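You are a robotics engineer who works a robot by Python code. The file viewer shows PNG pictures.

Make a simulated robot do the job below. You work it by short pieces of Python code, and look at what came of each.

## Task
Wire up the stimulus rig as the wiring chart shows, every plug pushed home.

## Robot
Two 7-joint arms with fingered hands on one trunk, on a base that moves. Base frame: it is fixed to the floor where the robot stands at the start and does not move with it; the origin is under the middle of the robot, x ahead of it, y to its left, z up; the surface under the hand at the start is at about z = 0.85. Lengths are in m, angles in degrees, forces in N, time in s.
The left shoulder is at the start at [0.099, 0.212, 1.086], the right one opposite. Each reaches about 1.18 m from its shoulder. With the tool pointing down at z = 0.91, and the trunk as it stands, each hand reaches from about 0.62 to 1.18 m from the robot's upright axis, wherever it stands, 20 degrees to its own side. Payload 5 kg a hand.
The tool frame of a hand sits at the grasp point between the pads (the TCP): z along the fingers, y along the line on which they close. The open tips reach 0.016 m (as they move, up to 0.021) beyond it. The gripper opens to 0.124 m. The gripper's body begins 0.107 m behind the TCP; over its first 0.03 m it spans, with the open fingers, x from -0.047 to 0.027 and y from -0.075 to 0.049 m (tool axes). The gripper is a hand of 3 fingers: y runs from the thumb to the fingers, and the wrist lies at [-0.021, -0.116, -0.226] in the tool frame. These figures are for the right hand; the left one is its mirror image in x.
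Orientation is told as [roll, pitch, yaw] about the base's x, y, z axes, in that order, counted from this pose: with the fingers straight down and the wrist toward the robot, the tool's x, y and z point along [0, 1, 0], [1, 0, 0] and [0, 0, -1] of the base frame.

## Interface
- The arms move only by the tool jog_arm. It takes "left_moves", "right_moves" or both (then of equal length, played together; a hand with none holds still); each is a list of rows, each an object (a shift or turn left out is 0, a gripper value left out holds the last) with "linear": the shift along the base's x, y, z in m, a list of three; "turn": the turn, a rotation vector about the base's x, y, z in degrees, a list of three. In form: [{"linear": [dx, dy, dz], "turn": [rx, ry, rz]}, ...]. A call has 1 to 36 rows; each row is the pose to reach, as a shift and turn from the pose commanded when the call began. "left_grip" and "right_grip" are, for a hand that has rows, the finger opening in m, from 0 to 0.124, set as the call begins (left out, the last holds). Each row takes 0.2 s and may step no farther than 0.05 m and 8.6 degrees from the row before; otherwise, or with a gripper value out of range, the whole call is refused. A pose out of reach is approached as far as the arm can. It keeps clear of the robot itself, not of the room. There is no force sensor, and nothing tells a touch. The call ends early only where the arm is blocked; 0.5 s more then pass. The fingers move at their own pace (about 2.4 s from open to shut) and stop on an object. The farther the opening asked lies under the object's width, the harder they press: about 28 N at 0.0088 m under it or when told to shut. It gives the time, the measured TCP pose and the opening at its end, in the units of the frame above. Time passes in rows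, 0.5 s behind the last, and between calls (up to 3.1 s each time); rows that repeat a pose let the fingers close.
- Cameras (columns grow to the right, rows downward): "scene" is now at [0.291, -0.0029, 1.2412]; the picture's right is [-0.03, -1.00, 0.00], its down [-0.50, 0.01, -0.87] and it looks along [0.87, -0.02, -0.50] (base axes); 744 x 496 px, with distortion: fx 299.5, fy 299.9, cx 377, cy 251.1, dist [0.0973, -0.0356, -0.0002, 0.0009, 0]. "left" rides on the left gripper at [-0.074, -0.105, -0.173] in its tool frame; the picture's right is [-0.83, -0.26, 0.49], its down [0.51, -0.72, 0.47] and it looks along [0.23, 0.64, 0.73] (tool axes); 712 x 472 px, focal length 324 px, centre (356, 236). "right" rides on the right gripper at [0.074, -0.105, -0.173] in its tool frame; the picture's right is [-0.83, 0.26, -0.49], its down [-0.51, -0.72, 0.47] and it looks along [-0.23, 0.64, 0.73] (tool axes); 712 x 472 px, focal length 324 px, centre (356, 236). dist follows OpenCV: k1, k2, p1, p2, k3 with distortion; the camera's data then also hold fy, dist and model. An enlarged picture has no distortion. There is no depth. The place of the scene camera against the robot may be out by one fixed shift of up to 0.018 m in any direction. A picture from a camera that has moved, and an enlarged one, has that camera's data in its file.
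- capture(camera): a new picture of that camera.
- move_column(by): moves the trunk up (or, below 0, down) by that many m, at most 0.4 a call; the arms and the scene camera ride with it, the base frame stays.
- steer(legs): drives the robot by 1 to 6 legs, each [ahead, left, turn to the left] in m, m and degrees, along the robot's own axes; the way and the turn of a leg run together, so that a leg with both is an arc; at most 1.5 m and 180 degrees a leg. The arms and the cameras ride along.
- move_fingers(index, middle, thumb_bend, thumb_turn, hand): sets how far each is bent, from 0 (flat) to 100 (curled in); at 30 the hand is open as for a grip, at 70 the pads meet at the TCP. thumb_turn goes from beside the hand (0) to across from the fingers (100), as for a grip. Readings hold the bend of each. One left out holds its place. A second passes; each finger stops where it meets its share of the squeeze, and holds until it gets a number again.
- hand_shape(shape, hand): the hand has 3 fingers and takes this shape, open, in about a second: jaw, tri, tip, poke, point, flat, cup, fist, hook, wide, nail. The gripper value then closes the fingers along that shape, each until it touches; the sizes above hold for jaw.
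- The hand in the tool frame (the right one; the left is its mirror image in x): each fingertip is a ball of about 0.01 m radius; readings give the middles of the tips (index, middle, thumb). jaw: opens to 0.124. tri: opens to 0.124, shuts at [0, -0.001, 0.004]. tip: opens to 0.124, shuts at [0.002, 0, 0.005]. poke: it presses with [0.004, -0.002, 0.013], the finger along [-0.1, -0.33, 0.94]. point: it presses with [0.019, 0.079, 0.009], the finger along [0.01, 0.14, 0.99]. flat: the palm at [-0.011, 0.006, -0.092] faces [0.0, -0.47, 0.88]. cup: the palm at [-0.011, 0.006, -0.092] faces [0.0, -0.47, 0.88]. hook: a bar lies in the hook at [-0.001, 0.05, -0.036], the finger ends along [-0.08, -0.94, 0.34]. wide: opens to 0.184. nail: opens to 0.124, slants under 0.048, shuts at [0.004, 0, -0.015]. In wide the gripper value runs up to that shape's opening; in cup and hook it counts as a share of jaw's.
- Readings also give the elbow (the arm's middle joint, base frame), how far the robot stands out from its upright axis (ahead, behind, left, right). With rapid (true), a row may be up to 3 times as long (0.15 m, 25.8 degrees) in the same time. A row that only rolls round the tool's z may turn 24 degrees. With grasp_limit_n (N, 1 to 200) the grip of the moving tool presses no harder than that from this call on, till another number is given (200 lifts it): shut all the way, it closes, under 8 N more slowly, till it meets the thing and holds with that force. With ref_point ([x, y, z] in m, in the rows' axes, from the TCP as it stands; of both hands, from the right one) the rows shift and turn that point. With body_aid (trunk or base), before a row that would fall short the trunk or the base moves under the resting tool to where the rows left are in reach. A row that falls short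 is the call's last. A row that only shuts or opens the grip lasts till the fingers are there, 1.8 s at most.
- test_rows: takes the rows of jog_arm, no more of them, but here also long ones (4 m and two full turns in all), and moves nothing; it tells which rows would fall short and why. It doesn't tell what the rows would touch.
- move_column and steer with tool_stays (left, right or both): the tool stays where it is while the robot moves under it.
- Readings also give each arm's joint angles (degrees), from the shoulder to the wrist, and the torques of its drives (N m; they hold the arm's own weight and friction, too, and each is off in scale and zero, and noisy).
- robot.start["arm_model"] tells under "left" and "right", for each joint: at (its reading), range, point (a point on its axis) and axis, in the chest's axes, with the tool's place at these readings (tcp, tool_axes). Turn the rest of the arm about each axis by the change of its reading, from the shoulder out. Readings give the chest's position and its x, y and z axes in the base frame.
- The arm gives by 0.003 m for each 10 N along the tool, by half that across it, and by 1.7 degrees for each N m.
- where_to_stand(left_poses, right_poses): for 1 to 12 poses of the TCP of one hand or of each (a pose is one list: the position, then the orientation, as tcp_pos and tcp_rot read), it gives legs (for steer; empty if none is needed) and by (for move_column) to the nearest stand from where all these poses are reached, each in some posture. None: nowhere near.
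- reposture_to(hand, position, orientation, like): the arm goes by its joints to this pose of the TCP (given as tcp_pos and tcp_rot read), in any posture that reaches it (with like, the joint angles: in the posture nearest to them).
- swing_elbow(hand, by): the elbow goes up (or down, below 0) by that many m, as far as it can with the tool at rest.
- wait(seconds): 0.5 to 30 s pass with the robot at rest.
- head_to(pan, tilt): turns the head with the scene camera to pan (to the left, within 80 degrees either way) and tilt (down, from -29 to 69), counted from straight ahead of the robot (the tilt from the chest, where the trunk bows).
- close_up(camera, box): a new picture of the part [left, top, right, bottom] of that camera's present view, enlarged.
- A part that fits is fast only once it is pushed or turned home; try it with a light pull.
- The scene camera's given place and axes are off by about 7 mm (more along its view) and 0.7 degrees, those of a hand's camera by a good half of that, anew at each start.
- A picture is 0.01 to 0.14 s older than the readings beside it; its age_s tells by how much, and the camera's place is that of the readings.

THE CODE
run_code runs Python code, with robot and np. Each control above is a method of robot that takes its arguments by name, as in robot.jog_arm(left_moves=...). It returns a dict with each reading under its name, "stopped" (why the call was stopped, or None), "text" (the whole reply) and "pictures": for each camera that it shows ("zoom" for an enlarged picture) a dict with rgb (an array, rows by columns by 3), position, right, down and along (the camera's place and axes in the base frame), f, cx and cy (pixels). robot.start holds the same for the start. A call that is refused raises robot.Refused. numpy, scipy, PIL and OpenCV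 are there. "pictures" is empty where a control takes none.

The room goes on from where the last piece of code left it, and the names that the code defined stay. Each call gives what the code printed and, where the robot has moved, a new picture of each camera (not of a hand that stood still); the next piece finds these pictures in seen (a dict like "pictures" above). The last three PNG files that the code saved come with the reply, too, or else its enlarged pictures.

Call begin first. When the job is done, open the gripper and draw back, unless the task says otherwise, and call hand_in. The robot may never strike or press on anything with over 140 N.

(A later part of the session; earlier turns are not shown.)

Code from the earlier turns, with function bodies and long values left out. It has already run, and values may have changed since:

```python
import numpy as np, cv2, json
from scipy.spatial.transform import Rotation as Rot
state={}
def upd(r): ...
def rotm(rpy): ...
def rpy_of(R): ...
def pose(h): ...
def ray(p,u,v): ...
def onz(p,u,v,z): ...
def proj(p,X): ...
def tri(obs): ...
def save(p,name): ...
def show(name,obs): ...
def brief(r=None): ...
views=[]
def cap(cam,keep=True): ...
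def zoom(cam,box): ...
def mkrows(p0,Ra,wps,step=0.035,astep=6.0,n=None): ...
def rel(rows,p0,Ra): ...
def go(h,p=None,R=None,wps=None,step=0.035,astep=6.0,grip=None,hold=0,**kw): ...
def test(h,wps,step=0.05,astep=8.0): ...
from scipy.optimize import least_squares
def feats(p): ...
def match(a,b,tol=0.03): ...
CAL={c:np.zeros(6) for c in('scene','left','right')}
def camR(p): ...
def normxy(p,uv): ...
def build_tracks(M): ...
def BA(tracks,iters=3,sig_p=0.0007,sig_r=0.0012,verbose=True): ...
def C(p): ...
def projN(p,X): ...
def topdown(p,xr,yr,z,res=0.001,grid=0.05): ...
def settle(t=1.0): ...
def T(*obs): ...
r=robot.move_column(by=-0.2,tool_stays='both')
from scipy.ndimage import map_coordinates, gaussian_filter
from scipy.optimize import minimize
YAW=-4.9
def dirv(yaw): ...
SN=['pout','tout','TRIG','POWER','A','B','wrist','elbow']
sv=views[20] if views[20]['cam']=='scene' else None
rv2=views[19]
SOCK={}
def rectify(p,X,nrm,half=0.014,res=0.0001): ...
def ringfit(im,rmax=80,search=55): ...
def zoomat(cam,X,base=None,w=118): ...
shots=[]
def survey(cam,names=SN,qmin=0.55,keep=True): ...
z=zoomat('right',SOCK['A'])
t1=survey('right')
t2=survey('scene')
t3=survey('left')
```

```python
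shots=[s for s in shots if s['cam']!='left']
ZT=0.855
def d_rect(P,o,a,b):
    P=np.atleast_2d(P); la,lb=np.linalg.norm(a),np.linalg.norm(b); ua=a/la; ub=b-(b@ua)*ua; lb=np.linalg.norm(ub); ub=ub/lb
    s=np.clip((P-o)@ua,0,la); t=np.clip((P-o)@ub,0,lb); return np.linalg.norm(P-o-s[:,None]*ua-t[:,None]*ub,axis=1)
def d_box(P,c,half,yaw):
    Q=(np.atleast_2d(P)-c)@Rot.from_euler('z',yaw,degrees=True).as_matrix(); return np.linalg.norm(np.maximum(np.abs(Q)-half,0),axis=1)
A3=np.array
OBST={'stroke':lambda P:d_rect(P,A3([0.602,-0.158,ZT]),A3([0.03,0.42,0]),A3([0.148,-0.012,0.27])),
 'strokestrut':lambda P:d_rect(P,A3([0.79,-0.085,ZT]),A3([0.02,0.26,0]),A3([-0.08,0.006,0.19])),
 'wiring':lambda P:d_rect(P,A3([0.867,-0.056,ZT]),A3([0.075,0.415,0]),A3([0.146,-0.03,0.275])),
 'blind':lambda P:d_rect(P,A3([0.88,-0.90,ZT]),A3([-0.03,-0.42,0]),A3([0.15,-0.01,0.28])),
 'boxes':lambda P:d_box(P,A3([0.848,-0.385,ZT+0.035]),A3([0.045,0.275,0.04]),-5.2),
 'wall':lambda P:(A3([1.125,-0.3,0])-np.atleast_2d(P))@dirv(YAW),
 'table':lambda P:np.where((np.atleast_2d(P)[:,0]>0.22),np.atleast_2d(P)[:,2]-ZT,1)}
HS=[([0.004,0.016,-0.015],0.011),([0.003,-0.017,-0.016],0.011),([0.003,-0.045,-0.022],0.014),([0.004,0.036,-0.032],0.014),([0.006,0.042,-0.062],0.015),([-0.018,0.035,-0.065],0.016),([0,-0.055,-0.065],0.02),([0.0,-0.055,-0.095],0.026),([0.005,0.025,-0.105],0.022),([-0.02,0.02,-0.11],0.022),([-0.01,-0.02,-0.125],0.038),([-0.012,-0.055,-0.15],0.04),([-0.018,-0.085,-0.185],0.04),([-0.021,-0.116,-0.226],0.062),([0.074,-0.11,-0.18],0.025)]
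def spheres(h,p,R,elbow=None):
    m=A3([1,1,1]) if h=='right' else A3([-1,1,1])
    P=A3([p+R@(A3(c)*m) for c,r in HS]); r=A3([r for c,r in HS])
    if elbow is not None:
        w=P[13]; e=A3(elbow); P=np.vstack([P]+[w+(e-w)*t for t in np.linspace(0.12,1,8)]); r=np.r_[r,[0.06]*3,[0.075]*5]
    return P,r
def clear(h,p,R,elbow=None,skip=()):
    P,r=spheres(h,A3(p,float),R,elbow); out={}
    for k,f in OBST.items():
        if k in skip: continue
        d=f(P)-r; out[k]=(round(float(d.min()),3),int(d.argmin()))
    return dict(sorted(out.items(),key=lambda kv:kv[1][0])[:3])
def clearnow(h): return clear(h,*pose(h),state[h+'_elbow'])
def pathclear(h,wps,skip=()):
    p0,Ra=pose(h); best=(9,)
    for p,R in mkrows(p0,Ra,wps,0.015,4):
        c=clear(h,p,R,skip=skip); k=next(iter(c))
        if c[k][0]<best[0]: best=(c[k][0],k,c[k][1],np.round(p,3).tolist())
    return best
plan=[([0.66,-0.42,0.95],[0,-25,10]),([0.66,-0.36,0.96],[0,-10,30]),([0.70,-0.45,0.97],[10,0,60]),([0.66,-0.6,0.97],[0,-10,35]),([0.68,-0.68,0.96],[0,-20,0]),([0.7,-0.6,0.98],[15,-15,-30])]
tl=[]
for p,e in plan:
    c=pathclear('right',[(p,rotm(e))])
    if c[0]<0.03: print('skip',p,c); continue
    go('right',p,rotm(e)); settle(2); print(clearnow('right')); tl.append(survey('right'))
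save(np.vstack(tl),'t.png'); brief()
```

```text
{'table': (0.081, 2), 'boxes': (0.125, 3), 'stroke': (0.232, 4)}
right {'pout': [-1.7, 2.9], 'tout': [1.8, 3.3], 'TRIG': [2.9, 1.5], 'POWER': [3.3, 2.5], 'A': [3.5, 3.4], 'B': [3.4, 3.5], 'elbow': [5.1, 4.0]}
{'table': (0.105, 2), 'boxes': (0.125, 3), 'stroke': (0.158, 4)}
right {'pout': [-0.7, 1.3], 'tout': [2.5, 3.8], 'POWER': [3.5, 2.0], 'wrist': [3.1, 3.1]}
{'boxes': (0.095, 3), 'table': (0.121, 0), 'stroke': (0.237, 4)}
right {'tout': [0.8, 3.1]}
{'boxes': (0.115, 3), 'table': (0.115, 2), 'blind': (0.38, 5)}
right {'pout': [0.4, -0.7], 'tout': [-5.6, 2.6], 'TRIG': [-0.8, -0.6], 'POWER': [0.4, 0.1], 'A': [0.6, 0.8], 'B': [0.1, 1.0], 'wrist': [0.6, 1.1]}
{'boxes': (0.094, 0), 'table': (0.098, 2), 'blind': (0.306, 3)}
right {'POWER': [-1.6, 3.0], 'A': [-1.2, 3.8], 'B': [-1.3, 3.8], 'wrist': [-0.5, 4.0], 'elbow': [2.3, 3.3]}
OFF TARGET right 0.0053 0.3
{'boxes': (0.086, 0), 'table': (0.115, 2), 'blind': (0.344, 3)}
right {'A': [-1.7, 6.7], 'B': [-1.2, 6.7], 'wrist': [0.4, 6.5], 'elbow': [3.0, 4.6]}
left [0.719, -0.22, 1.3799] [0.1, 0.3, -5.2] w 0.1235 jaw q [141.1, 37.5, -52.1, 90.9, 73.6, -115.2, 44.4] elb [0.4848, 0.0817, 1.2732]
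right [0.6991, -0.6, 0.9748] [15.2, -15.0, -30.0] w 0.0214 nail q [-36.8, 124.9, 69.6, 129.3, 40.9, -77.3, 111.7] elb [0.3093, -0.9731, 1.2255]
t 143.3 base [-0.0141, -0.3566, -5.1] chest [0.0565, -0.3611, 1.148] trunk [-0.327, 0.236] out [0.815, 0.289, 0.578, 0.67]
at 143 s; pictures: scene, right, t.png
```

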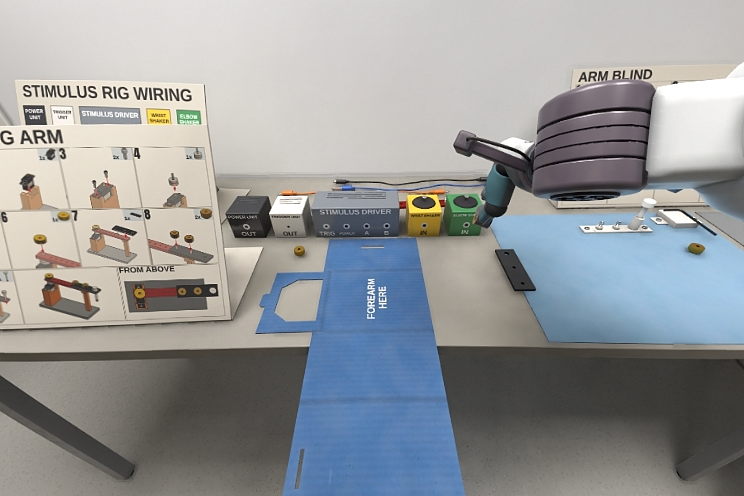

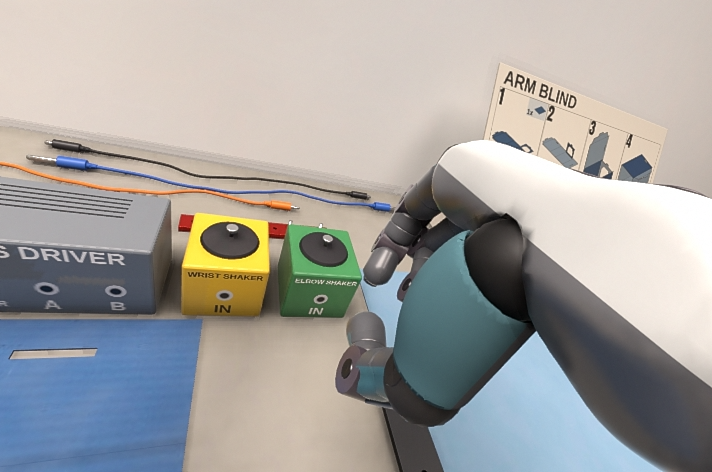

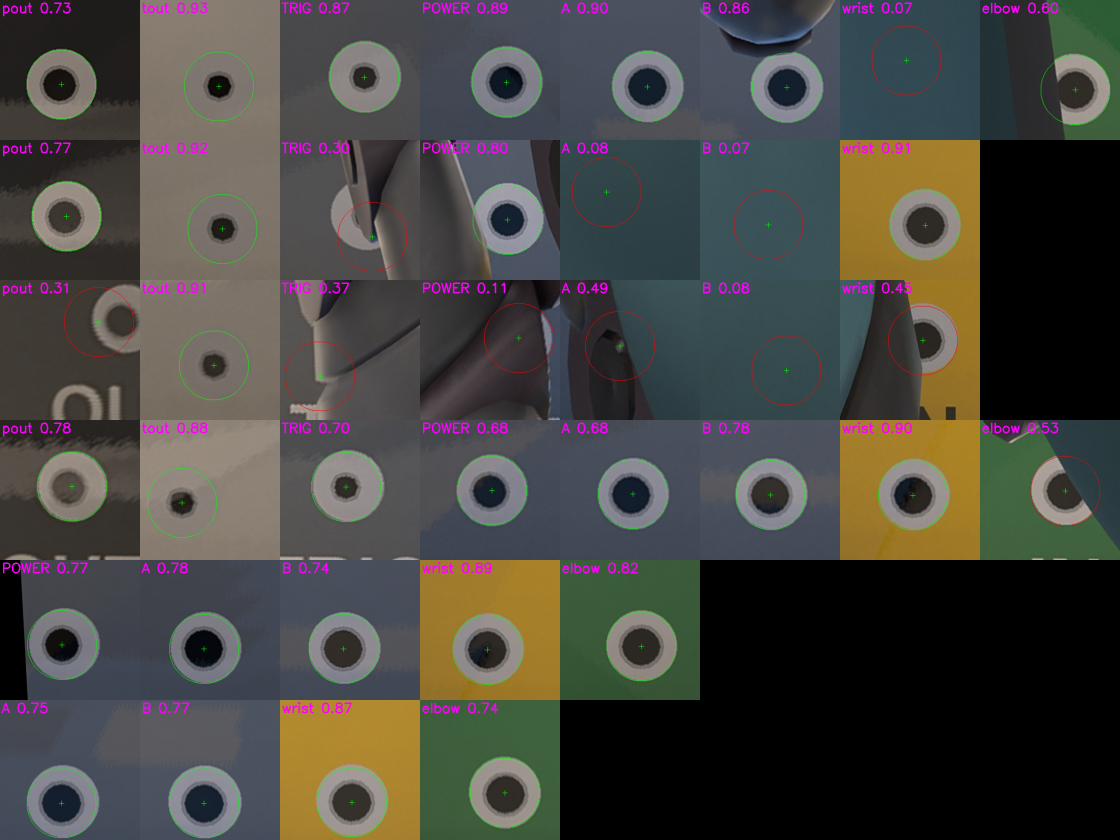

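```python
tl=[]
go('right',wps=[([0.66,-0.72,1.1],rotm([0,0,10])),([0.66,-0.85,1.15],rotm([0,0,20]))])
upd(robot.hand_shape(shape='nail',hand='left')); upd(robot.jog_arm(left_moves=[{}]*3,left_grip=0.022))
go('left',[0.6,-0.33,1.25],rotm([0,0,-10]))
plan=[([0.62,-0.36,1.05],[0,-15,-5]),([0.66,-0.40,0.98],[0,-20,-30]),([0.68,-0.48,0.98],[0,-10,-10]),([0.66,-0.36,1.0],[-15,-20,20]),([0.64,-0.33,1.02],[10,-20,-45])]
for p,e in plan:
    c=pathclear('left',[(p,rotm(e))])
    if c[0]<0.03: print('skip',p,c); continue
    go('left',p,rotm(e)); settle(2); print(clearnow('left')); tl.append(survey('left'))
save(np.vstack(tl),'t.png'); brief()
```

```text
{'stroke': (0.187, 5), 'table': (0.189, 2), 'strokestrut': (0.202, 22)}
left {'TRIG': [-0.8, 1.4], 'POWER': [-0.6, 2.3], 'A': [-0.5, 3.0], 'B': [-0.8, 3.1], 'wrist': [-1.1, 3.3], 'elbow': [0.1, 2.3]}
{'table': (0.117, 2), 'boxes': (0.138, 3), 'stroke': (0.168, 18)}
left {'tout': [-2.2, 3.9], 'B': [-0.6, 3.3], 'wrist': [-0.6, 3.7], 'elbow': [0.6, 3.3]}
{'boxes': (0.107, 3), 'table': (0.125, 2), 'strokestrut': (0.128, 21)}
left {'pout': [-1.1, 0.4], 'tout': [-5.3, 5.0], 'B': [-0.3, 2.8], 'wrist': [0.1, 2.8], 'elbow': [2.1, 1.6]}
{'table': (0.137, 2), 'boxes': (0.152, 0), 'stroke': (0.153, 22)}
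left {'TRIG': [-2.7, 3.7], 'POWER': [-2.0, 4.4], 'A': [-1.7, 5.0], 'B': [-1.7, 5.0], 'wrist': [-1.3, 5.0], 'elbow': [0.4, 3.8]}
{'stroke': (0.145, 2), 'table': (0.154, 2), 'boxes': (0.185, 0)}
left {'A': [1.1, 4.1], 'B': [1.0, 4.3], 'wrist': [0.7, 4.7], 'elbow': [1.5, 4.3]}
left [0.6393, -0.329, 1.0184] [10.0, -20.1, -44.8] w 0.0231 nail q [129.1, 60.2, -87.9, 136.4, 49.5, -55.7, 49.2] elb [0.392, 0.2188, 1.1636]
right [0.662, -0.849, 1.1515] [0.1, 0.1, 19.9] w 0.0214 nail q [-21.7, 107.0, 76.9, 99.0, 102.0, -71.4, 2.1] elb [0.1644, -1.0329, 1.2304]
t 171.2 base [-0.0141, -0.3566, -5.1] chest [0.057, -0.3622, 1.1487] trunk [-0.327, 0.236] out [0.787, 0.289, 0.685, 0.739]
at 171 s; pictures: scene, right, left, t.png
```

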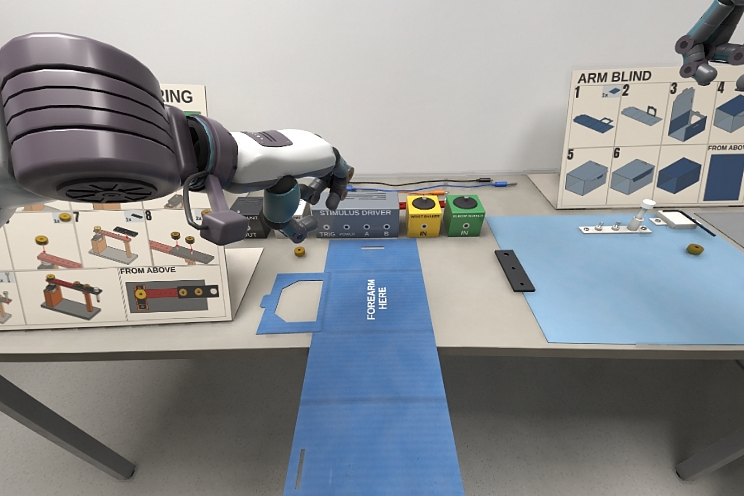

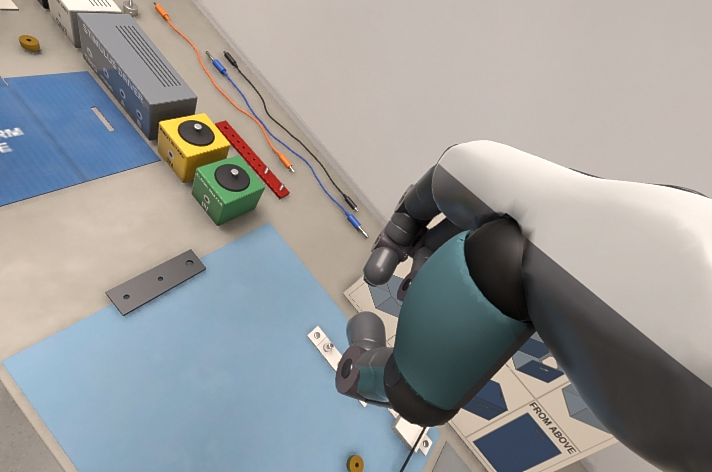

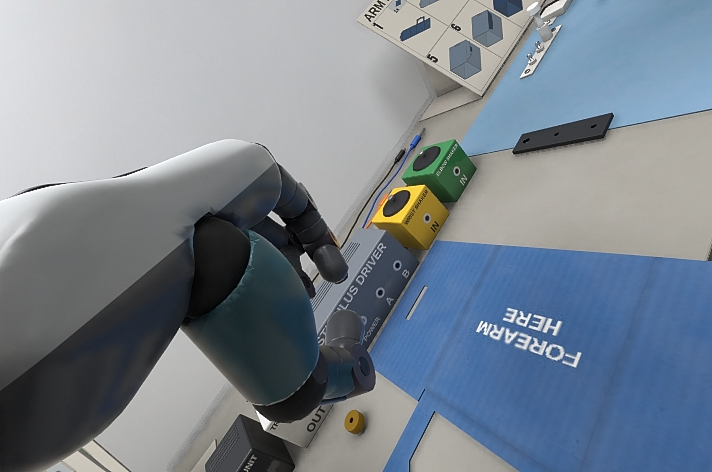

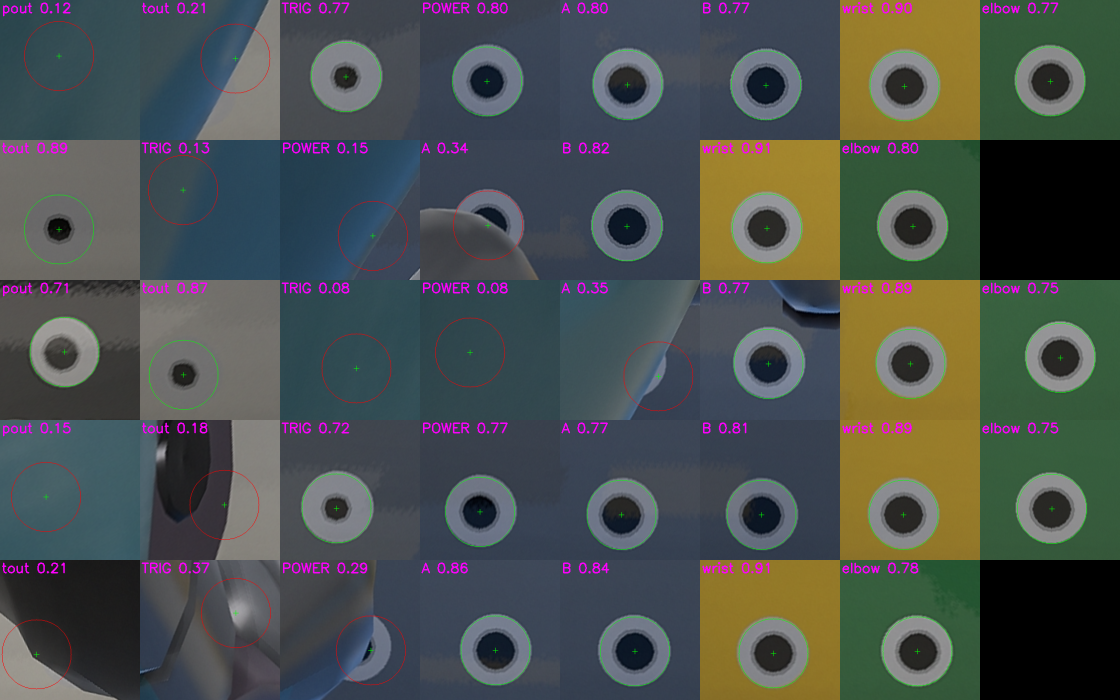

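```python
go('left',[0.58,-0.15,1.28],rotm([0,0,-25]))
tl=[]
for pan,tilt in [(0,40),(-25,25),(25,50),(5,30)]:
    upd(robot.head_to(pan=pan,tilt=tilt)); settle(2); tl.append(survey('scene'))
CAMS=['scene','left','right']
def BA2(shots,sp=0.0004,sr=0.0007,spix=0.00035,prior=None):
    x0=np.r_[np.concatenate([CAL[c] for c in CAMS]),np.concatenate([SOCK[n] for n in SN]),np.zeros(6*len(shots))]
    def parts(x):
        E=[]
        for k,s in enumerate(shots):
            c=x[6*CAMS.index(s['cam']):][:6]+x[42+6*k:][:6]
            R=s['R']@Rot.from_rotvec(c[3:]).as_matrix(); P=s['P']+s['R']@c[:3]
            for n,xy in s['obs'].items():
                Xc=R.T@(x[18+3*SN.index(n):][:3]-P); E.append(Xc[:2]/Xc[2]-xy)
        return np.array(E)
    def res(x):
        return np.r_[parts(x).ravel()/spix,x[:6]/[.012,.012,.012,.012,.012,.012],x[6:18]/np.tile([.004,.004,.005,.007,.007,.007],2),x[42:]/np.tile([sp]*3+[sr]*3,len(shots))]
    sol=least_squares(res,x0,x_scale=1e-3,loss='soft_l1',f_scale=2); x=sol.x
    sd=np.sqrt(np.diag(np.linalg.inv(sol.jac.T@sol.jac)))
    for k,c in enumerate(CAMS): print(c,'t mm',np.round(x[6*k:6*k+3]*1000,2),'r deg',np.round(np.degrees(x[6*k+3:6*k+6]),3),'sd',np.round(sd[6*k:6*k+3]*1000,2),np.round(np.degrees(sd[6*k+3:6*k+6]),3))
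    for k,n in enumerate(SN): print(n,x[18+3*k:21+3*k],np.round(sd[18+3*k:21+3*k]*1000,2))
    print('rms mrad',np.sqrt(np.mean(parts(x)**2))*1000)
    for s,d in zip(shots,x[42:].reshape(-1,6)): print(s['cam'],len(s['obs']),np.round(s['R']@d[:3]*1000,2),np.round(np.degrees(s['R']@d[3:]),2))
    return x
x2=BA2(shots)
```

```text
scene {'pout': [-4.5, -1.3], 'tout': [0.7, 0.2], 'TRIG': [0.6, -2.3], 'POWER': [0.5, -1.4], 'A': [0.3, -0.7], 'B': [-0.2, -0.7], 'wrist': [-0.7, -0.4], 'elbow': [0.4, -1.0]}
scene {'pout': [-1.0, -3.7], 'tout': [3.0, -1.5], 'TRIG': [3.0, -4.3], 'POWER': [2.9, -3.4], 'A': [2.6, -2.8], 'B': [2.1, -2.7], 'wrist': [1.4, -2.6], 'elbow': [2.6, -3.3]}
scene {'pout': [-7.0, 1.0], 'tout': [-0.5, 2.0], 'TRIG': [-0.8, -0.3], 'POWER': [-0.7, 0.6], 'A': [-0.8, 1.3], 'B': [-1.3, 1.4], 'wrist': [-1.5, 1.8], 'elbow': [-0.0, 1.4]}
scene {'pout': [-4.9, -2.5], 'tout': [0.4, -0.3], 'TRIG': [0.2, -3.1], 'POWER': [0.2, -2.3], 'A': [-0.0, -1.5], 'B': [-0.7, -1.6], 'wrist': [-1.1, -1.3], 'elbow': [-0.0, -2.0]}
scene t mm [-0.94  0.19 12.94] r deg [ 0.042 -0.676  0.447] sd [0.78 1.13 1.09] [0.08  0.069 0.069]
left t mm [ 0.91 -2.84 -2.5 ] r deg [ 0.047  0.105 -0.451] sd [0.93 0.98 0.87] [0.112 0.084 0.072]
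right t mm [-0.28 -6.01 -0.85] r deg [ 0.371 -0.352 -0.218] sd [0.68 1.   0.89] [0.093 0.092 0.069]
pout [ 0.827  -0.1381  0.8849] [1.06 0.78 1.38]
tout [ 0.8183 -0.2281  0.8852] [0.86 0.66 1.31]
TRIG [ 0.8107 -0.3101  0.8855] [0.74 0.6  1.28]
POWER [ 0.8069 -0.3541  0.8854] [0.66 0.58 1.27]
A [ 0.8028 -0.3981  0.8856] [0.6  0.57 1.25]
B [ 0.7988 -0.442   0.8857] [0.57 0.57 1.25]
wrist [ 0.7912 -0.5239  0.8859] [0.58 0.56 1.26]
elbow [ 0.7829 -0.6138  0.8862] [0.69 0.59 1.3 ]
rms mrad 0.10636555811892508
right 6 [-0.12 -0.36  0.16] [ 0.01 -0.   -0.04]
scene 7 [ 0.06 -0.04  0.1 ] [-0.01 -0.01 -0.01]
right 7 [-0.45  0.5   0.14] [-0.02  0.02  0.1 ]
right 4 [-0.48  0.46  0.28] [0.02 0.01 0.05]
right 1 [-0.7   0.54  0.04] [0.03 0.03 0.05]
right 7 [ 0.28 -0.62 -0.6 ] [-0.06  0.03 -0.1 ]
right 5 [-0.1  -1.17  0.65] [-0.02 -0.01 -0.02]
right 4 [ 0.81 -0.56 -0.72] [-0.01 -0.01 -0.05]
left 6 [-0.62 -0.2   0.04] [-0.03  0.03 -0.  ]
left 4 [-0.08 -0.16  0.16] [-0.   -0.01  0.01]
left 5 [ 0.53  0.5  -0.43] [ 0.03 -0.    0.  ]
left 6 [ 0.49 -0.43  0.32] [ 0.   -0.04 -0.04]
left 4 [0.14 0.38 0.16] [ 0.   -0.01  0.03]
scene 8 [ 0.07 -0.06  0.08] [-0.01 -0.01 -0.01]
scene 8 [-0.05  0.74 -0.28] [0.03 0.03 0.08]
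scene 8 [ 0.78 -0.42  0.11] [-0.01 -0.06 -0.03]
scene 8 [-0.17  0.1  -0.26] [ 0.03  0.03 -0.01]
at 187 s; pictures: scene, left, 312_zoom.png, 313_zoom.png, 314_zoom.png
```

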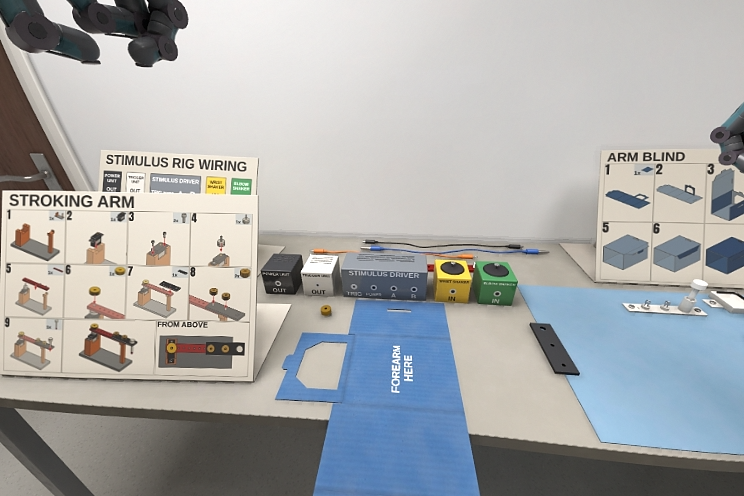

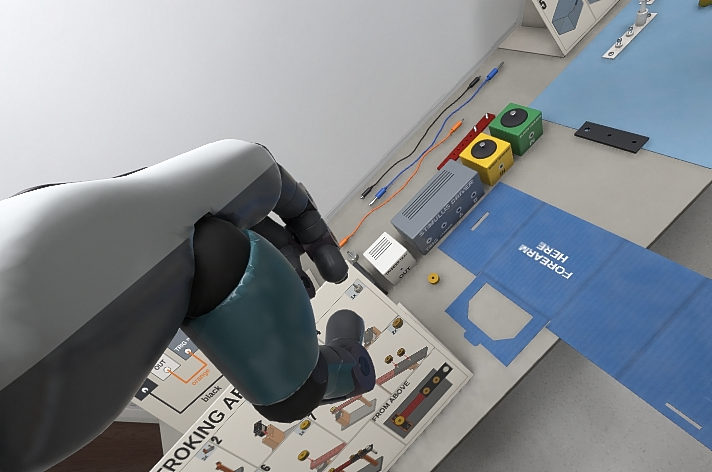

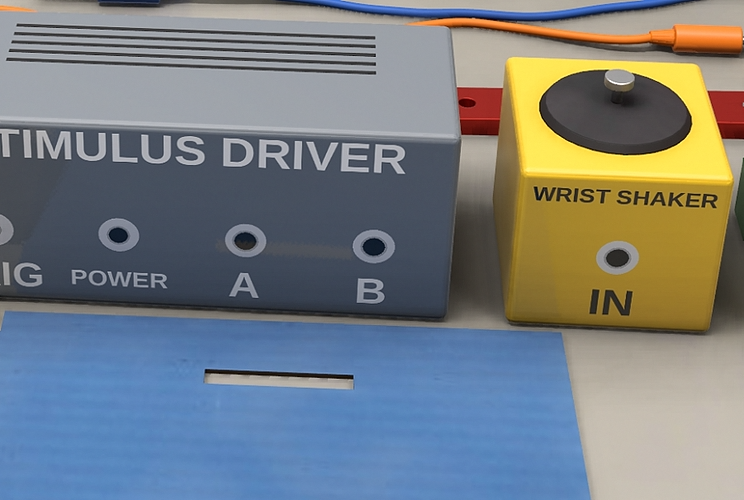

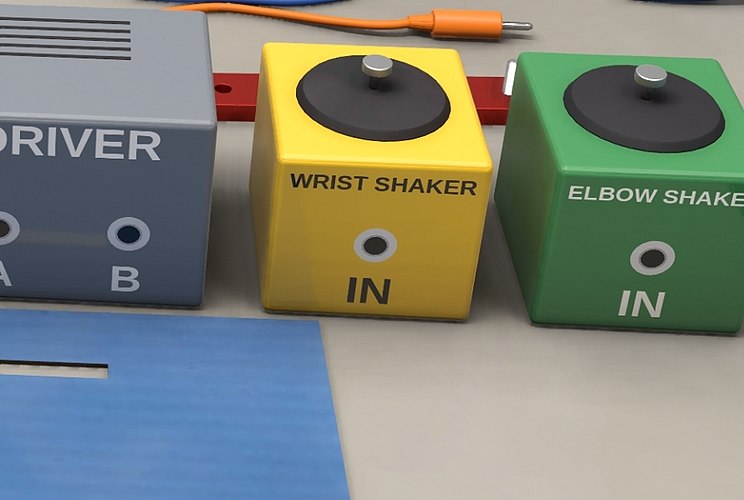

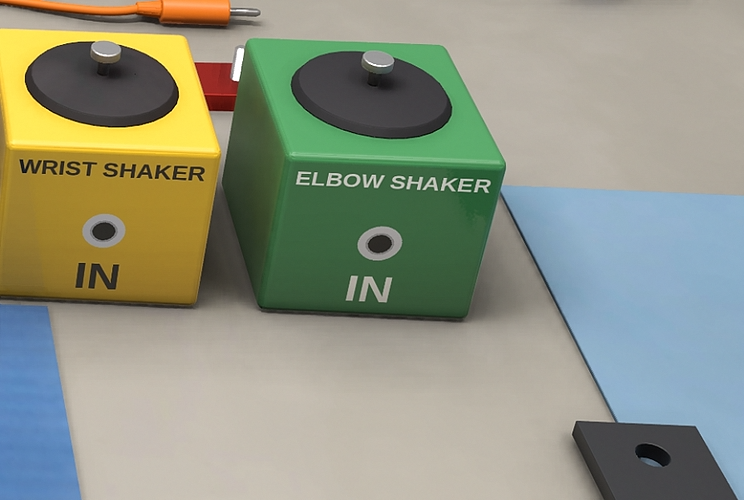

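```python
for k,c in enumerate(CAMS): CAL[c]=x2[6*k:6*k+6].copy()
for k,n in enumerate(SN): SOCK[n]=x2[18+3*k:21+3*k].copy()
YAW=-5.3
upd(robot.head_to(pan=-10,tilt=35))
Rp=rotm([0,0,-5])
test('right',[([0.9,-0.7,1.05],Rp),([0.985,-0.62,0.95],Rp),([0.985,-0.61,0.857],Rp),([0.985,-0.61,0.95],Rp),([1.03,-0.76,0.95],Rp),([1.03,-0.76,0.857],Rp)])
go('right',wps=[([0.85,-0.7,1.08],Rp),([0.97,-0.66,0.96],Rp)]); settle(2); brief(); print(clearnow('right'))
b=cap('right',False)
zo1=zoomat('right',[0.985,-0.605,0.86],b); save(zo1,'z1.png')
zo2=zoomat('scene',[0.985,-0.605,0.86],w=124); save(zo2,'z2.png')
```

```text
right hand would fall short: row 2, 3, 4, 5, 6 (row 2: joint 2 at its end (1 is at the shoulder); short by 0.034 m and 0.0 degrees; another posture of the arm reaches the last pose; with body_aid the robot looks for a place from which the rows are in reach)
right fingertips at the last pose, as now bent (base frame): [[1.051, -0.758, 0.872], [1.024, -0.774, 0.915], [1.008, -0.757, 0.874]]
left [0.58, -0.1522, 1.279] [-0.4, 0.3, -25.3] w 0.0231 nail q [156.0, 64.7, -74.1, 115.6, 102.1, -92.7, 35.9] elb [0.3253, 0.2488, 1.2561]
right [0.9715, -0.6604, 0.9591] [0.0, 0.0, -4.7] w 0.0214 nail q [-42.9, 146.7, 73.9, 67.6, 80.6, -55.6, 39.8] elb [0.4439, -0.8426, 1.2063]
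t 194.0 base [-0.0141, -0.3566, -5.1] chest [0.0586, -0.3624, 1.1343] trunk [-0.314, 0.249] out [1.083, 0.291, 0.716, 0.536]
{'boxes': (0.063, 2), 'wall': (0.063, 4), 'table': (0.108, 0)}
at 194 s; pictures: scene, right, z1.png, z2.png
```

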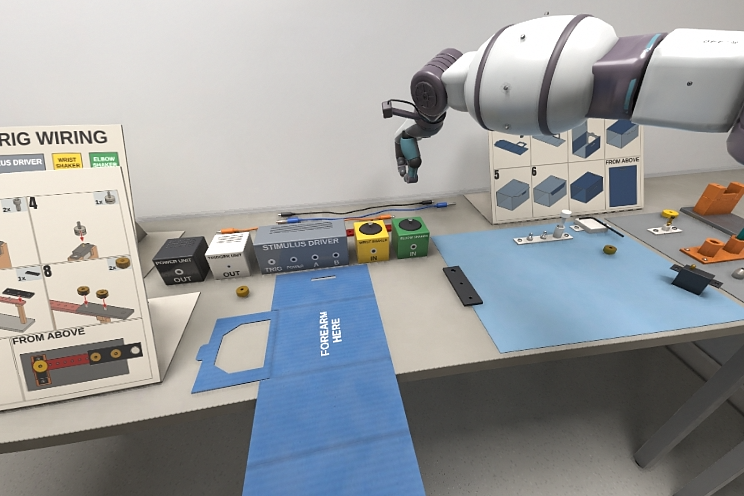

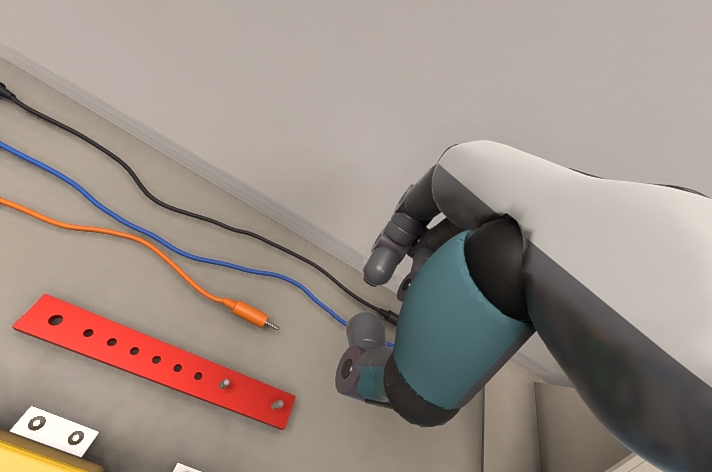

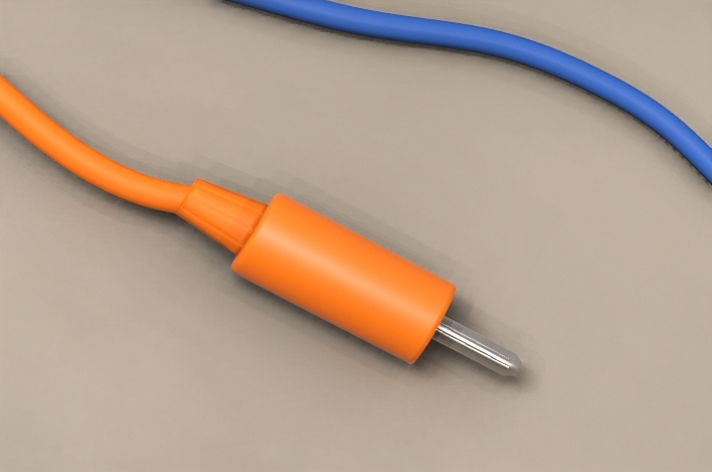

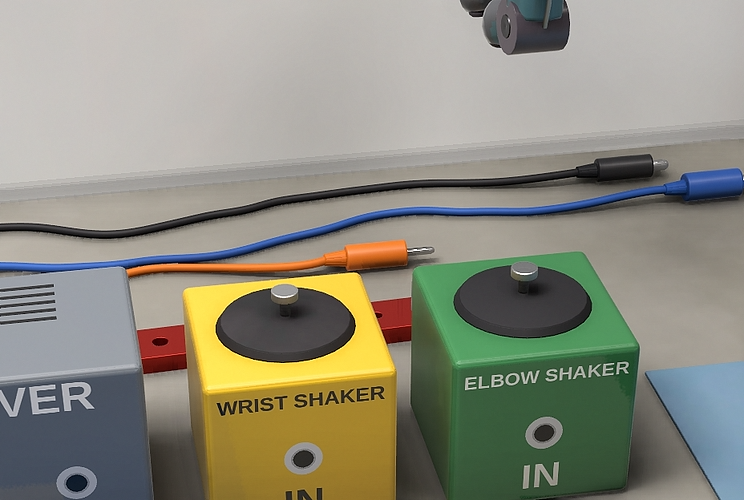

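```python
AM=robot.start['arm_model']
def chest(): return A3(state['chest position']),A3(state['chest axes']).T
def fk(h,q,ch=None,full=False):
    m=AM[h]; cp,cR=ch or chest(); R=np.eye(3); t=np.zeros(3); pts=[]
    for i in range(7):
        a=A3(m['axis'][i]); a=a/np.linalg.norm(a); p=A3(m['point'][i]); pts.append(cp+cR@(R@p+t))
        Ri=Rot.from_rotvec(a*np.radians(q[i]-m['at'][i])).as_matrix(); t=R@(p-Ri@p)+t; R=R@Ri
    P=cp+cR@(R@A3(m['tcp'])+t); RR=cR@R@A3(m['tool_axes']).T
    return (P,RR,A3(pts)) if full else (P,RR)
for h in('left','right'):
    P,RR,pts=fk(h,state[h+'_joint angles'],full=True); print(P,pose(h)[0],rpy_of(RR),pts[3],pts[5],pts[6])
def ik(h,p,R,q0,ch=None,ez=None,w=0.002):
    rg=A3(AM[h]['range']); mid=rg.mean(1); half=(rg[:,1]-rg[:,0])/2
    def res(q):
        P,RR,pts=fk(h,q,ch,True)
        r=np.r_[(P-p)*10,Rot.from_matrix(RR@R.T).as_rotvec()*3,w*((q-mid)/half)**3*5]
        return r if ez is None else np.r_[r,(pts[3][2]-ez)*0.5]
    s=least_squares(res,np.clip(q0,rg[:,0]+1,rg[:,1]-1),bounds=(rg[:,0],rg[:,1]),x_scale=30,max_nfev=60)
    P,RR,pts=fk(h,s.x,ch,True)
    return s.x,np.linalg.norm(P-p),np.min(np.minimum(s.x-rg[:,0],rg[:,1]-s.x)),pts[3]
q0=[120,40,-70,80,60,-80,30]
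Ri=rotm([0,0,84.7])
for n,p,R in [('orangeR',[0.985,-0.605,0.857],Rp),('blackR',[1.035,-0.76,0.857],Rp),('blueR',[1.0,-0.795,0.857],Rp),('hang',[0.98,-0.4,1.4],Rp),('hang2',[0.65,-0.5,1.4],Ri),('pout',[0.8,-0.138,0.875],Ri),('tout',[0.79,-0.228,0.875],Ri),('A',[0.76,-0.398,0.875],Ri),('elbow',[0.74,-0.61,0.875],Ri),('pick2',[0.65,-0.56,0.857],Rp),('red',[0.84,-0.025,0.857],Rp)]:
    for qq in (q0,[-20,120,60,100,90,-70,0]):
        q,e,mg,el=ik('right',A3(p),R,A3(qq,float)); print(n,np.round(q),round(e,4),'margin',round(mg),el,clear('right',p,R,el,skip=('table',)))
```

```text
[ 0.5795 -0.1522  1.2791] [ 0.58   -0.1522  1.279 ] [ -0.3745   0.2945 -25.3106] [0.3248 0.2461 1.2552] [ 0.4855 -0.0826  1.5051] [ 0.5152 -0.0969  1.461 ]
[ 0.9699 -0.6609  0.9571] [ 0.9715 -0.6604  0.9591] [-0.0556  0.0879 -4.6865] [ 0.4451 -0.8437  1.2061] [ 0.8531 -0.6725  1.1827] [ 0.886  -0.6753  1.1388]
orangeR [110.  27. -68.  65.  50. -68.  37.] 0.0 margin 47 [ 0.4688 -0.801   1.028 ] {'boxes': (0.035, 7), 'wall': (0.054, 4), 'blind': (0.25, 15)}
orangeR [-59. 147.  90.  71.  62. -57.  46.] 0.0178 margin 0 [ 0.4549 -0.8411  1.0994] {'boxes': (0.035, 7), 'wall': (0.054, 4), 'blind': (0.249, 15)}
blackR [112.  26. -61.  42.  57. -61.  14.] 0.0 margin 40 [ 0.4769 -0.7921  1.0442] {'wall': (-0.01, 4), 'blind': (0.093, 13), 'boxes': (0.1, 14)}
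blackR [-59. 147.  90.  51.  75. -50.  24.] 0.0168 margin 0 [ 0.4549 -0.8411  1.1011] {'wall': (-0.01, 4), 'blind': (0.093, 13), 'boxes': (0.1, 14)}
blueR [109.  32. -59.  52.  56. -63.  15.] 0.0 margin 50 [ 0.4445 -0.8405  1.0279] {'wall': (0.022, 4), 'blind': (0.064, 11), 'boxes': (0.096, 14)}
blueR [-49. 146.  68.  52.  92. -44.  22.] 0.0 margin 1 [ 0.4481 -0.8499  1.1562] {'wall': (0.022, 4), 'blind': (0.064, 11), 'boxes': (0.096, 14)}
hang [156. -10. -77.   9.  75. -83.  19.] 0.024 margin 7 [ 0.4576 -0.4935  1.3734] {'wall': (0.078, 4), 'stroke': (0.398, 19), 'wiring': (0.414, 0)}
hang [-24. 147.  90.  80.  83. -64.  52.] 0.1518 margin 0 [ 0.3946 -0.8358  1.3416] {'wall': (0.078, 4), 'stroke': (0.402, 2), 'wiring': (0.414, 0)}
hang2 [ 147.   30.  -59.   72.  122. -103.  -26.] 0.0 margin 12 [ 0.4271 -0.8178  1.3068] {'wall': (0.371, 13), 'stroke': (0.424, 3), 'boxes': (0.465, 22)}
hang2 [-16. 146.  91.  72. 141. -92. -37.] 0.0 margin 1 [ 0.3582 -0.8373  1.388 ] {'wall': (0.371, 13), 'stroke': (0.424, 3), 'boxes': (0.495, 0)}
pout [114.   1. -75.  64.  93. -66. -33.] 0.0 margin 24 [ 0.5299 -0.5939  1.0475] {'boxes': (-0.004, 5), 'strokestrut': (0.02, 3), 'stroke': (0.046, 13)}
pout [-61. 147.  90. 102.  97. -34. -23.] 0.1696 margin 0 [ 0.4535 -0.841   1.0821] {'boxes': (-0.004, 5), 'strokestrut': (0.02, 3), 'stroke': (0.046, 13)}
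tout [111.  11. -72.  74.  92. -69. -33.] 0.0 margin 34 [ 0.5154 -0.6759  1.0258] {'boxes': (-0.003, 5), 'stroke': (0.087, 8), 'strokestrut': (0.092, 4)}
tout [-60. 147.  90.  99. 102. -41. -29.] 0.1075 margin 0 [ 0.4544 -0.8411  1.0926] {'boxes': (-0.003, 5), 'stroke': (0.087, 8), 'strokestrut': (0.092, 4)}
A [108.  29. -68.  87.  97. -72. -37.] 0.0 margin 43 [ 0.4569 -0.8163  1.0154] {'boxes': (0.009, 5), 'stroke': (0.2, 8), 'strokestrut': (0.258, 4)}
A [-58. 147.  90.  89. 111. -58. -41.] 0.0065 margin 0 [ 0.4553 -0.8412  1.1089] {'boxes': (0.009, 5), 'stroke': (0.2, 8), 'strokestrut': (0.258, 4)}
elbow [106.  47. -65.  88. 106. -78. -53.] 0.0 margin 37 [ 0.3638 -0.9307  1.028 ] {'boxes': (0.01, 5), 'blind': (0.229, 13), 'wall': (0.272, 13)}
elbow [-44. 132.  69.  88. 132. -58. -64.] 0.0 margin 15 [ 0.3679 -0.9348  1.1826] {'boxes': (0.01, 5), 'blind': (0.229, 13), 'wall': (0.272, 13)}
pick2 [112.  54. -82. 127.  48. -82.  74.] 0.0 margin 17 [ 0.3299 -0.9646  1.0636] {'boxes': (0.079, 4), 'stroke': (0.317, 14), 'blind': (0.365, 5)}
pick2 [-32. 131.  57. 127.  53. -63.  90.] 0.0 margin 16 [ 0.3446 -0.9406  1.2388] {'boxes': (0.079, 4), 'stroke': (0.317, 14), 'blind': (0.365, 5)}
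red [119. -19. -87.  52.  48. -79.  74.] 0.0 margin 4 [ 0.5107 -0.4251  1.0833] {'stroke': (-0.05, 13), 'strokestrut': (-0.023, 13), 'wiring': (-0.001, 3)}
red [-65. 147.  90. 112.  39. -51.  91.] 0.283 margin 0 [ 0.4502 -0.8407  1.0563] {'stroke': (-0.05, 13), 'strokestrut': (-0.023, 13), 'wiring': (-0.001, 3)}
at 194 s; pictures: none, as the robot has not moved
```

```python
print('tip',T((zo1,521,367),(zo2,434,250)))
print('shoulder',T((zo1,434,324),(zo2,406,252)))
print('rear',T((zo1,255,232),(zo2,347,258)))
print('relief end',T((zo1,186,196),(zo2,325,260)))
go('right',wps=[([0.9,-0.68,1.08],Rp),([0.68,-0.8,1.18],Rp)]); settle(1)
q,e,mg,el=ik('right',A3([0.68,-0.8,1.18]),Rp,A3([120,50,-70,100,70,-85,40.])); print(q,e,mg,el)
try:
    r=robot.reposture_to(hand='right',position=[0.68,-0.8,1.18],orientation=[0,0,-5],like=[float(v) for v in q]); brief(r)
except robot.Refused as ex: print('refused',ex)
```

```text
tip (array([ 0.9778, -0.6339,  0.8585]), array([0.4, 0.4]))
shoulder (array([ 0.9785, -0.6202,  0.8591]), array([0.1, 0.1]))
rear (array([ 0.9809, -0.5924,  0.8588]), array([0.1, 0.1]))
relief end (array([ 0.9819, -0.5821,  0.8589]), array([0.1, 0.1]))
OFF TARGET right 0.0057 0.33
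[132.2288  64.976  -63.8575 103.6353  78.3056 -92.1391  35.6409] 1.1083550978696914e-06 22.86089140655683 [ 0.2466 -1.0131  1.1699]
left [0.58, -0.1523, 1.279] [-0.4, 0.3, -25.3] w 0.0231 nail q [155.5, 64.9, -74.1, 115.8, 101.9, -92.5, 35.9] elb [0.3293, 0.2454, 1.2561]
right [0.6794, -0.7994, 1.1792] [0.0, 0.1, -5.1] w 0.0214 nail q [144.7, 66.8, -80.7, 103.8, 82.3, -86.0, 36.8] elb [0.2238, -1.017, 1.2093]
t 209.3 base [-0.0141, -0.3566, -5.1] chest [0.0588, -0.3618, 1.1376] trunk [-0.314, 0.249] out [0.806, 0.291, 0.717, 0.721]
at 209 s; pictures: scene, right
```

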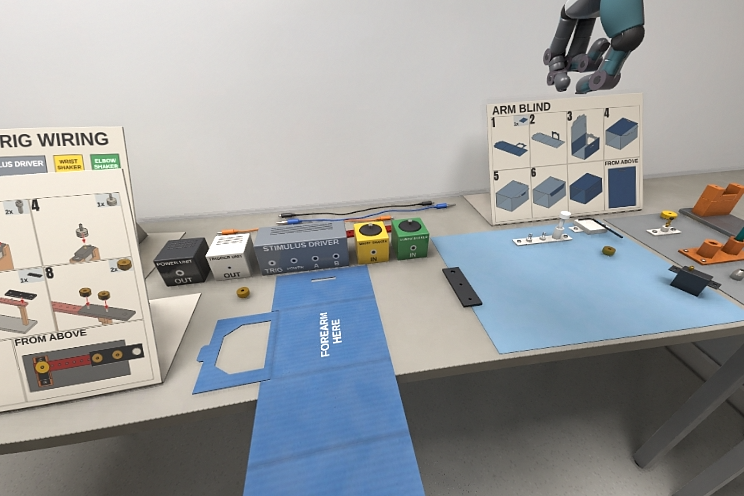

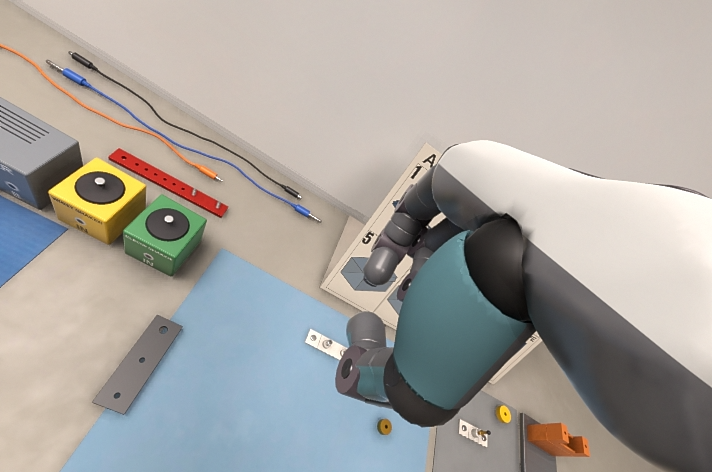

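```python
for n,u,v_ in [('c1',45,293),('c2',13,326),('c3',284,429),('c4',296,395),('pin1 base',223,387),('pin2 base',276,407)]: print(n,onz(C(b),u,v_,0.857))
def rect_tool(p,h,plane,val,ur,vr,res=0.0002,tp=None):
    P,R=tp or pose(h); us=np.arange(ur[0],ur[1],res); vs=np.arange(vr[0],vr[1],res); U,V=np.meshgrid(us,vs)
    K=np.full_like(U,val); L={'x':np.stack([K,U,V],-1),'y':np.stack([U,K,V],-1),'z':np.stack([U,V,K],-1)}[plane]
    uv=projN(C(p),P+L@R.T)-0.5
    im=cv2.remap(np.asarray(p['rgb']).astype(np.uint8),uv[...,0].astype(np.float32),uv[...,1].astype(np.float32),cv2.INTER_CUBIC); ov=im.copy()
    for g in np.arange(np.ceil(ur[0]/.01)*.01,ur[1],.01):
        c=int(round((g-ur[0])/res)); cv2.line(ov,(c,0),(c,im.shape[0]),(0,255,255),1)
        for I in(im,ov): cv2.putText(I,f'{g*1000:.0f}',(c+2,12),0,0.4,(255,0,0),1)
    for g in np.arange(np.ceil(vr[0]/.01)*.01,vr[1],.01):
        c=int(round((g-vr[0])/res)); cv2.line(ov,(0,c),(im.shape[1],c),(0,255,255),1)
        for I in(im,ov): cv2.putText(I,f'{g*1000:.0f}',(2,c-2),0,0.4,(255,0,0),1)
    return cv2.addWeighted(im,0.65,ov,0.35,0)
upd(robot.head_to(pan=-10,tilt=10)); sp=C(cap('scene',False))['position']; print(sp)
P=sp+dirv(-15)*0.36+A3([0,0,-0.02])
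go('right',P,rotm([0,0,75])); settle(2); brief(); print(state['right_fingertips'])
z=zoomat('scene',pose('right')[0]+A3([0,0,0.035]),w=150)
save(rect_tool(z,'right','x',0.004,(-0.08,0.08),(-0.09,0.015)),'h1.png')
go('right',P+dirv(-15)*0.1,rotm([0,0,-15])); settle(2)
z=zoomat('scene',pose('right')[0]+A3([0,0,0.035]),w=130)
save(rect_tool(z,'right','y',0.0,(-0.06,0.06),(-0.09,0.015)),'h2.png'); brief()
```

```text
c1 [ 0.9408 -0.4779  0.857 ]
c2 [ 0.9169 -0.4773  0.857 ]
c3 [ 0.9085 -0.6652  0.857 ]
c4 [ 0.9334 -0.6666  0.857 ]
pin1 base [ 0.9221 -0.6102  0.857 ]
pin2 base [ 0.9208 -0.6537  0.857 ]
[ 0.2777 -0.4035  1.3226]
left [0.58, -0.1522, 1.279] [-0.4, 0.3, -25.3] w 0.0231 nail q [155.7, 64.8, -73.9, 115.6, 102.0, -92.7, 35.9] elb [0.3257, 0.2457, 1.2522]
right [0.6247, -0.4971, 1.3039] [0.1, -0.1, 74.8] w 0.0214 nail q [145.4, 41.0, -68.5, 92.0, 122.3, -88.1, -16.1] elb [0.3841, -0.8925, 1.277]
t 216.0 base [-0.0141, -0.3566, -5.1] chest [0.0589, -0.3625, 1.135] trunk [-0.314, 0.249] out [0.71, 0.291, 0.716, 0.593]
[[0.0056, 0.0207, -0.0142], [-0.0134, -0.0043, -0.0572], [0.003, -0.0218, -0.0166]]
left [0.5808, -0.1517, 1.2796] [-0.4, 0.3, -25.3] w 0.0231 nail q [155.9, 64.7, -73.8, 115.5, 102.1, -92.9, 35.9] elb [0.3255, 0.2482, 1.2525]
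right [0.7248, -0.5221, 1.3033] [-0.3, -0.2, -14.7] w 0.0214 nail q [155.5, 34.8, -82.0, 93.2, 82.4, -100.2, 65.0] elb [0.3855, -0.8492, 1.3377]
t 221.4 base [-0.0141, -0.3566, -5.1] chest [0.0596, -0.3634, 1.1336] trunk [-0.314, 0.249] out [0.826, 0.292, 0.716, 0.54]
at 221 s; pictures: scene, right, h1.png, h2.png
```

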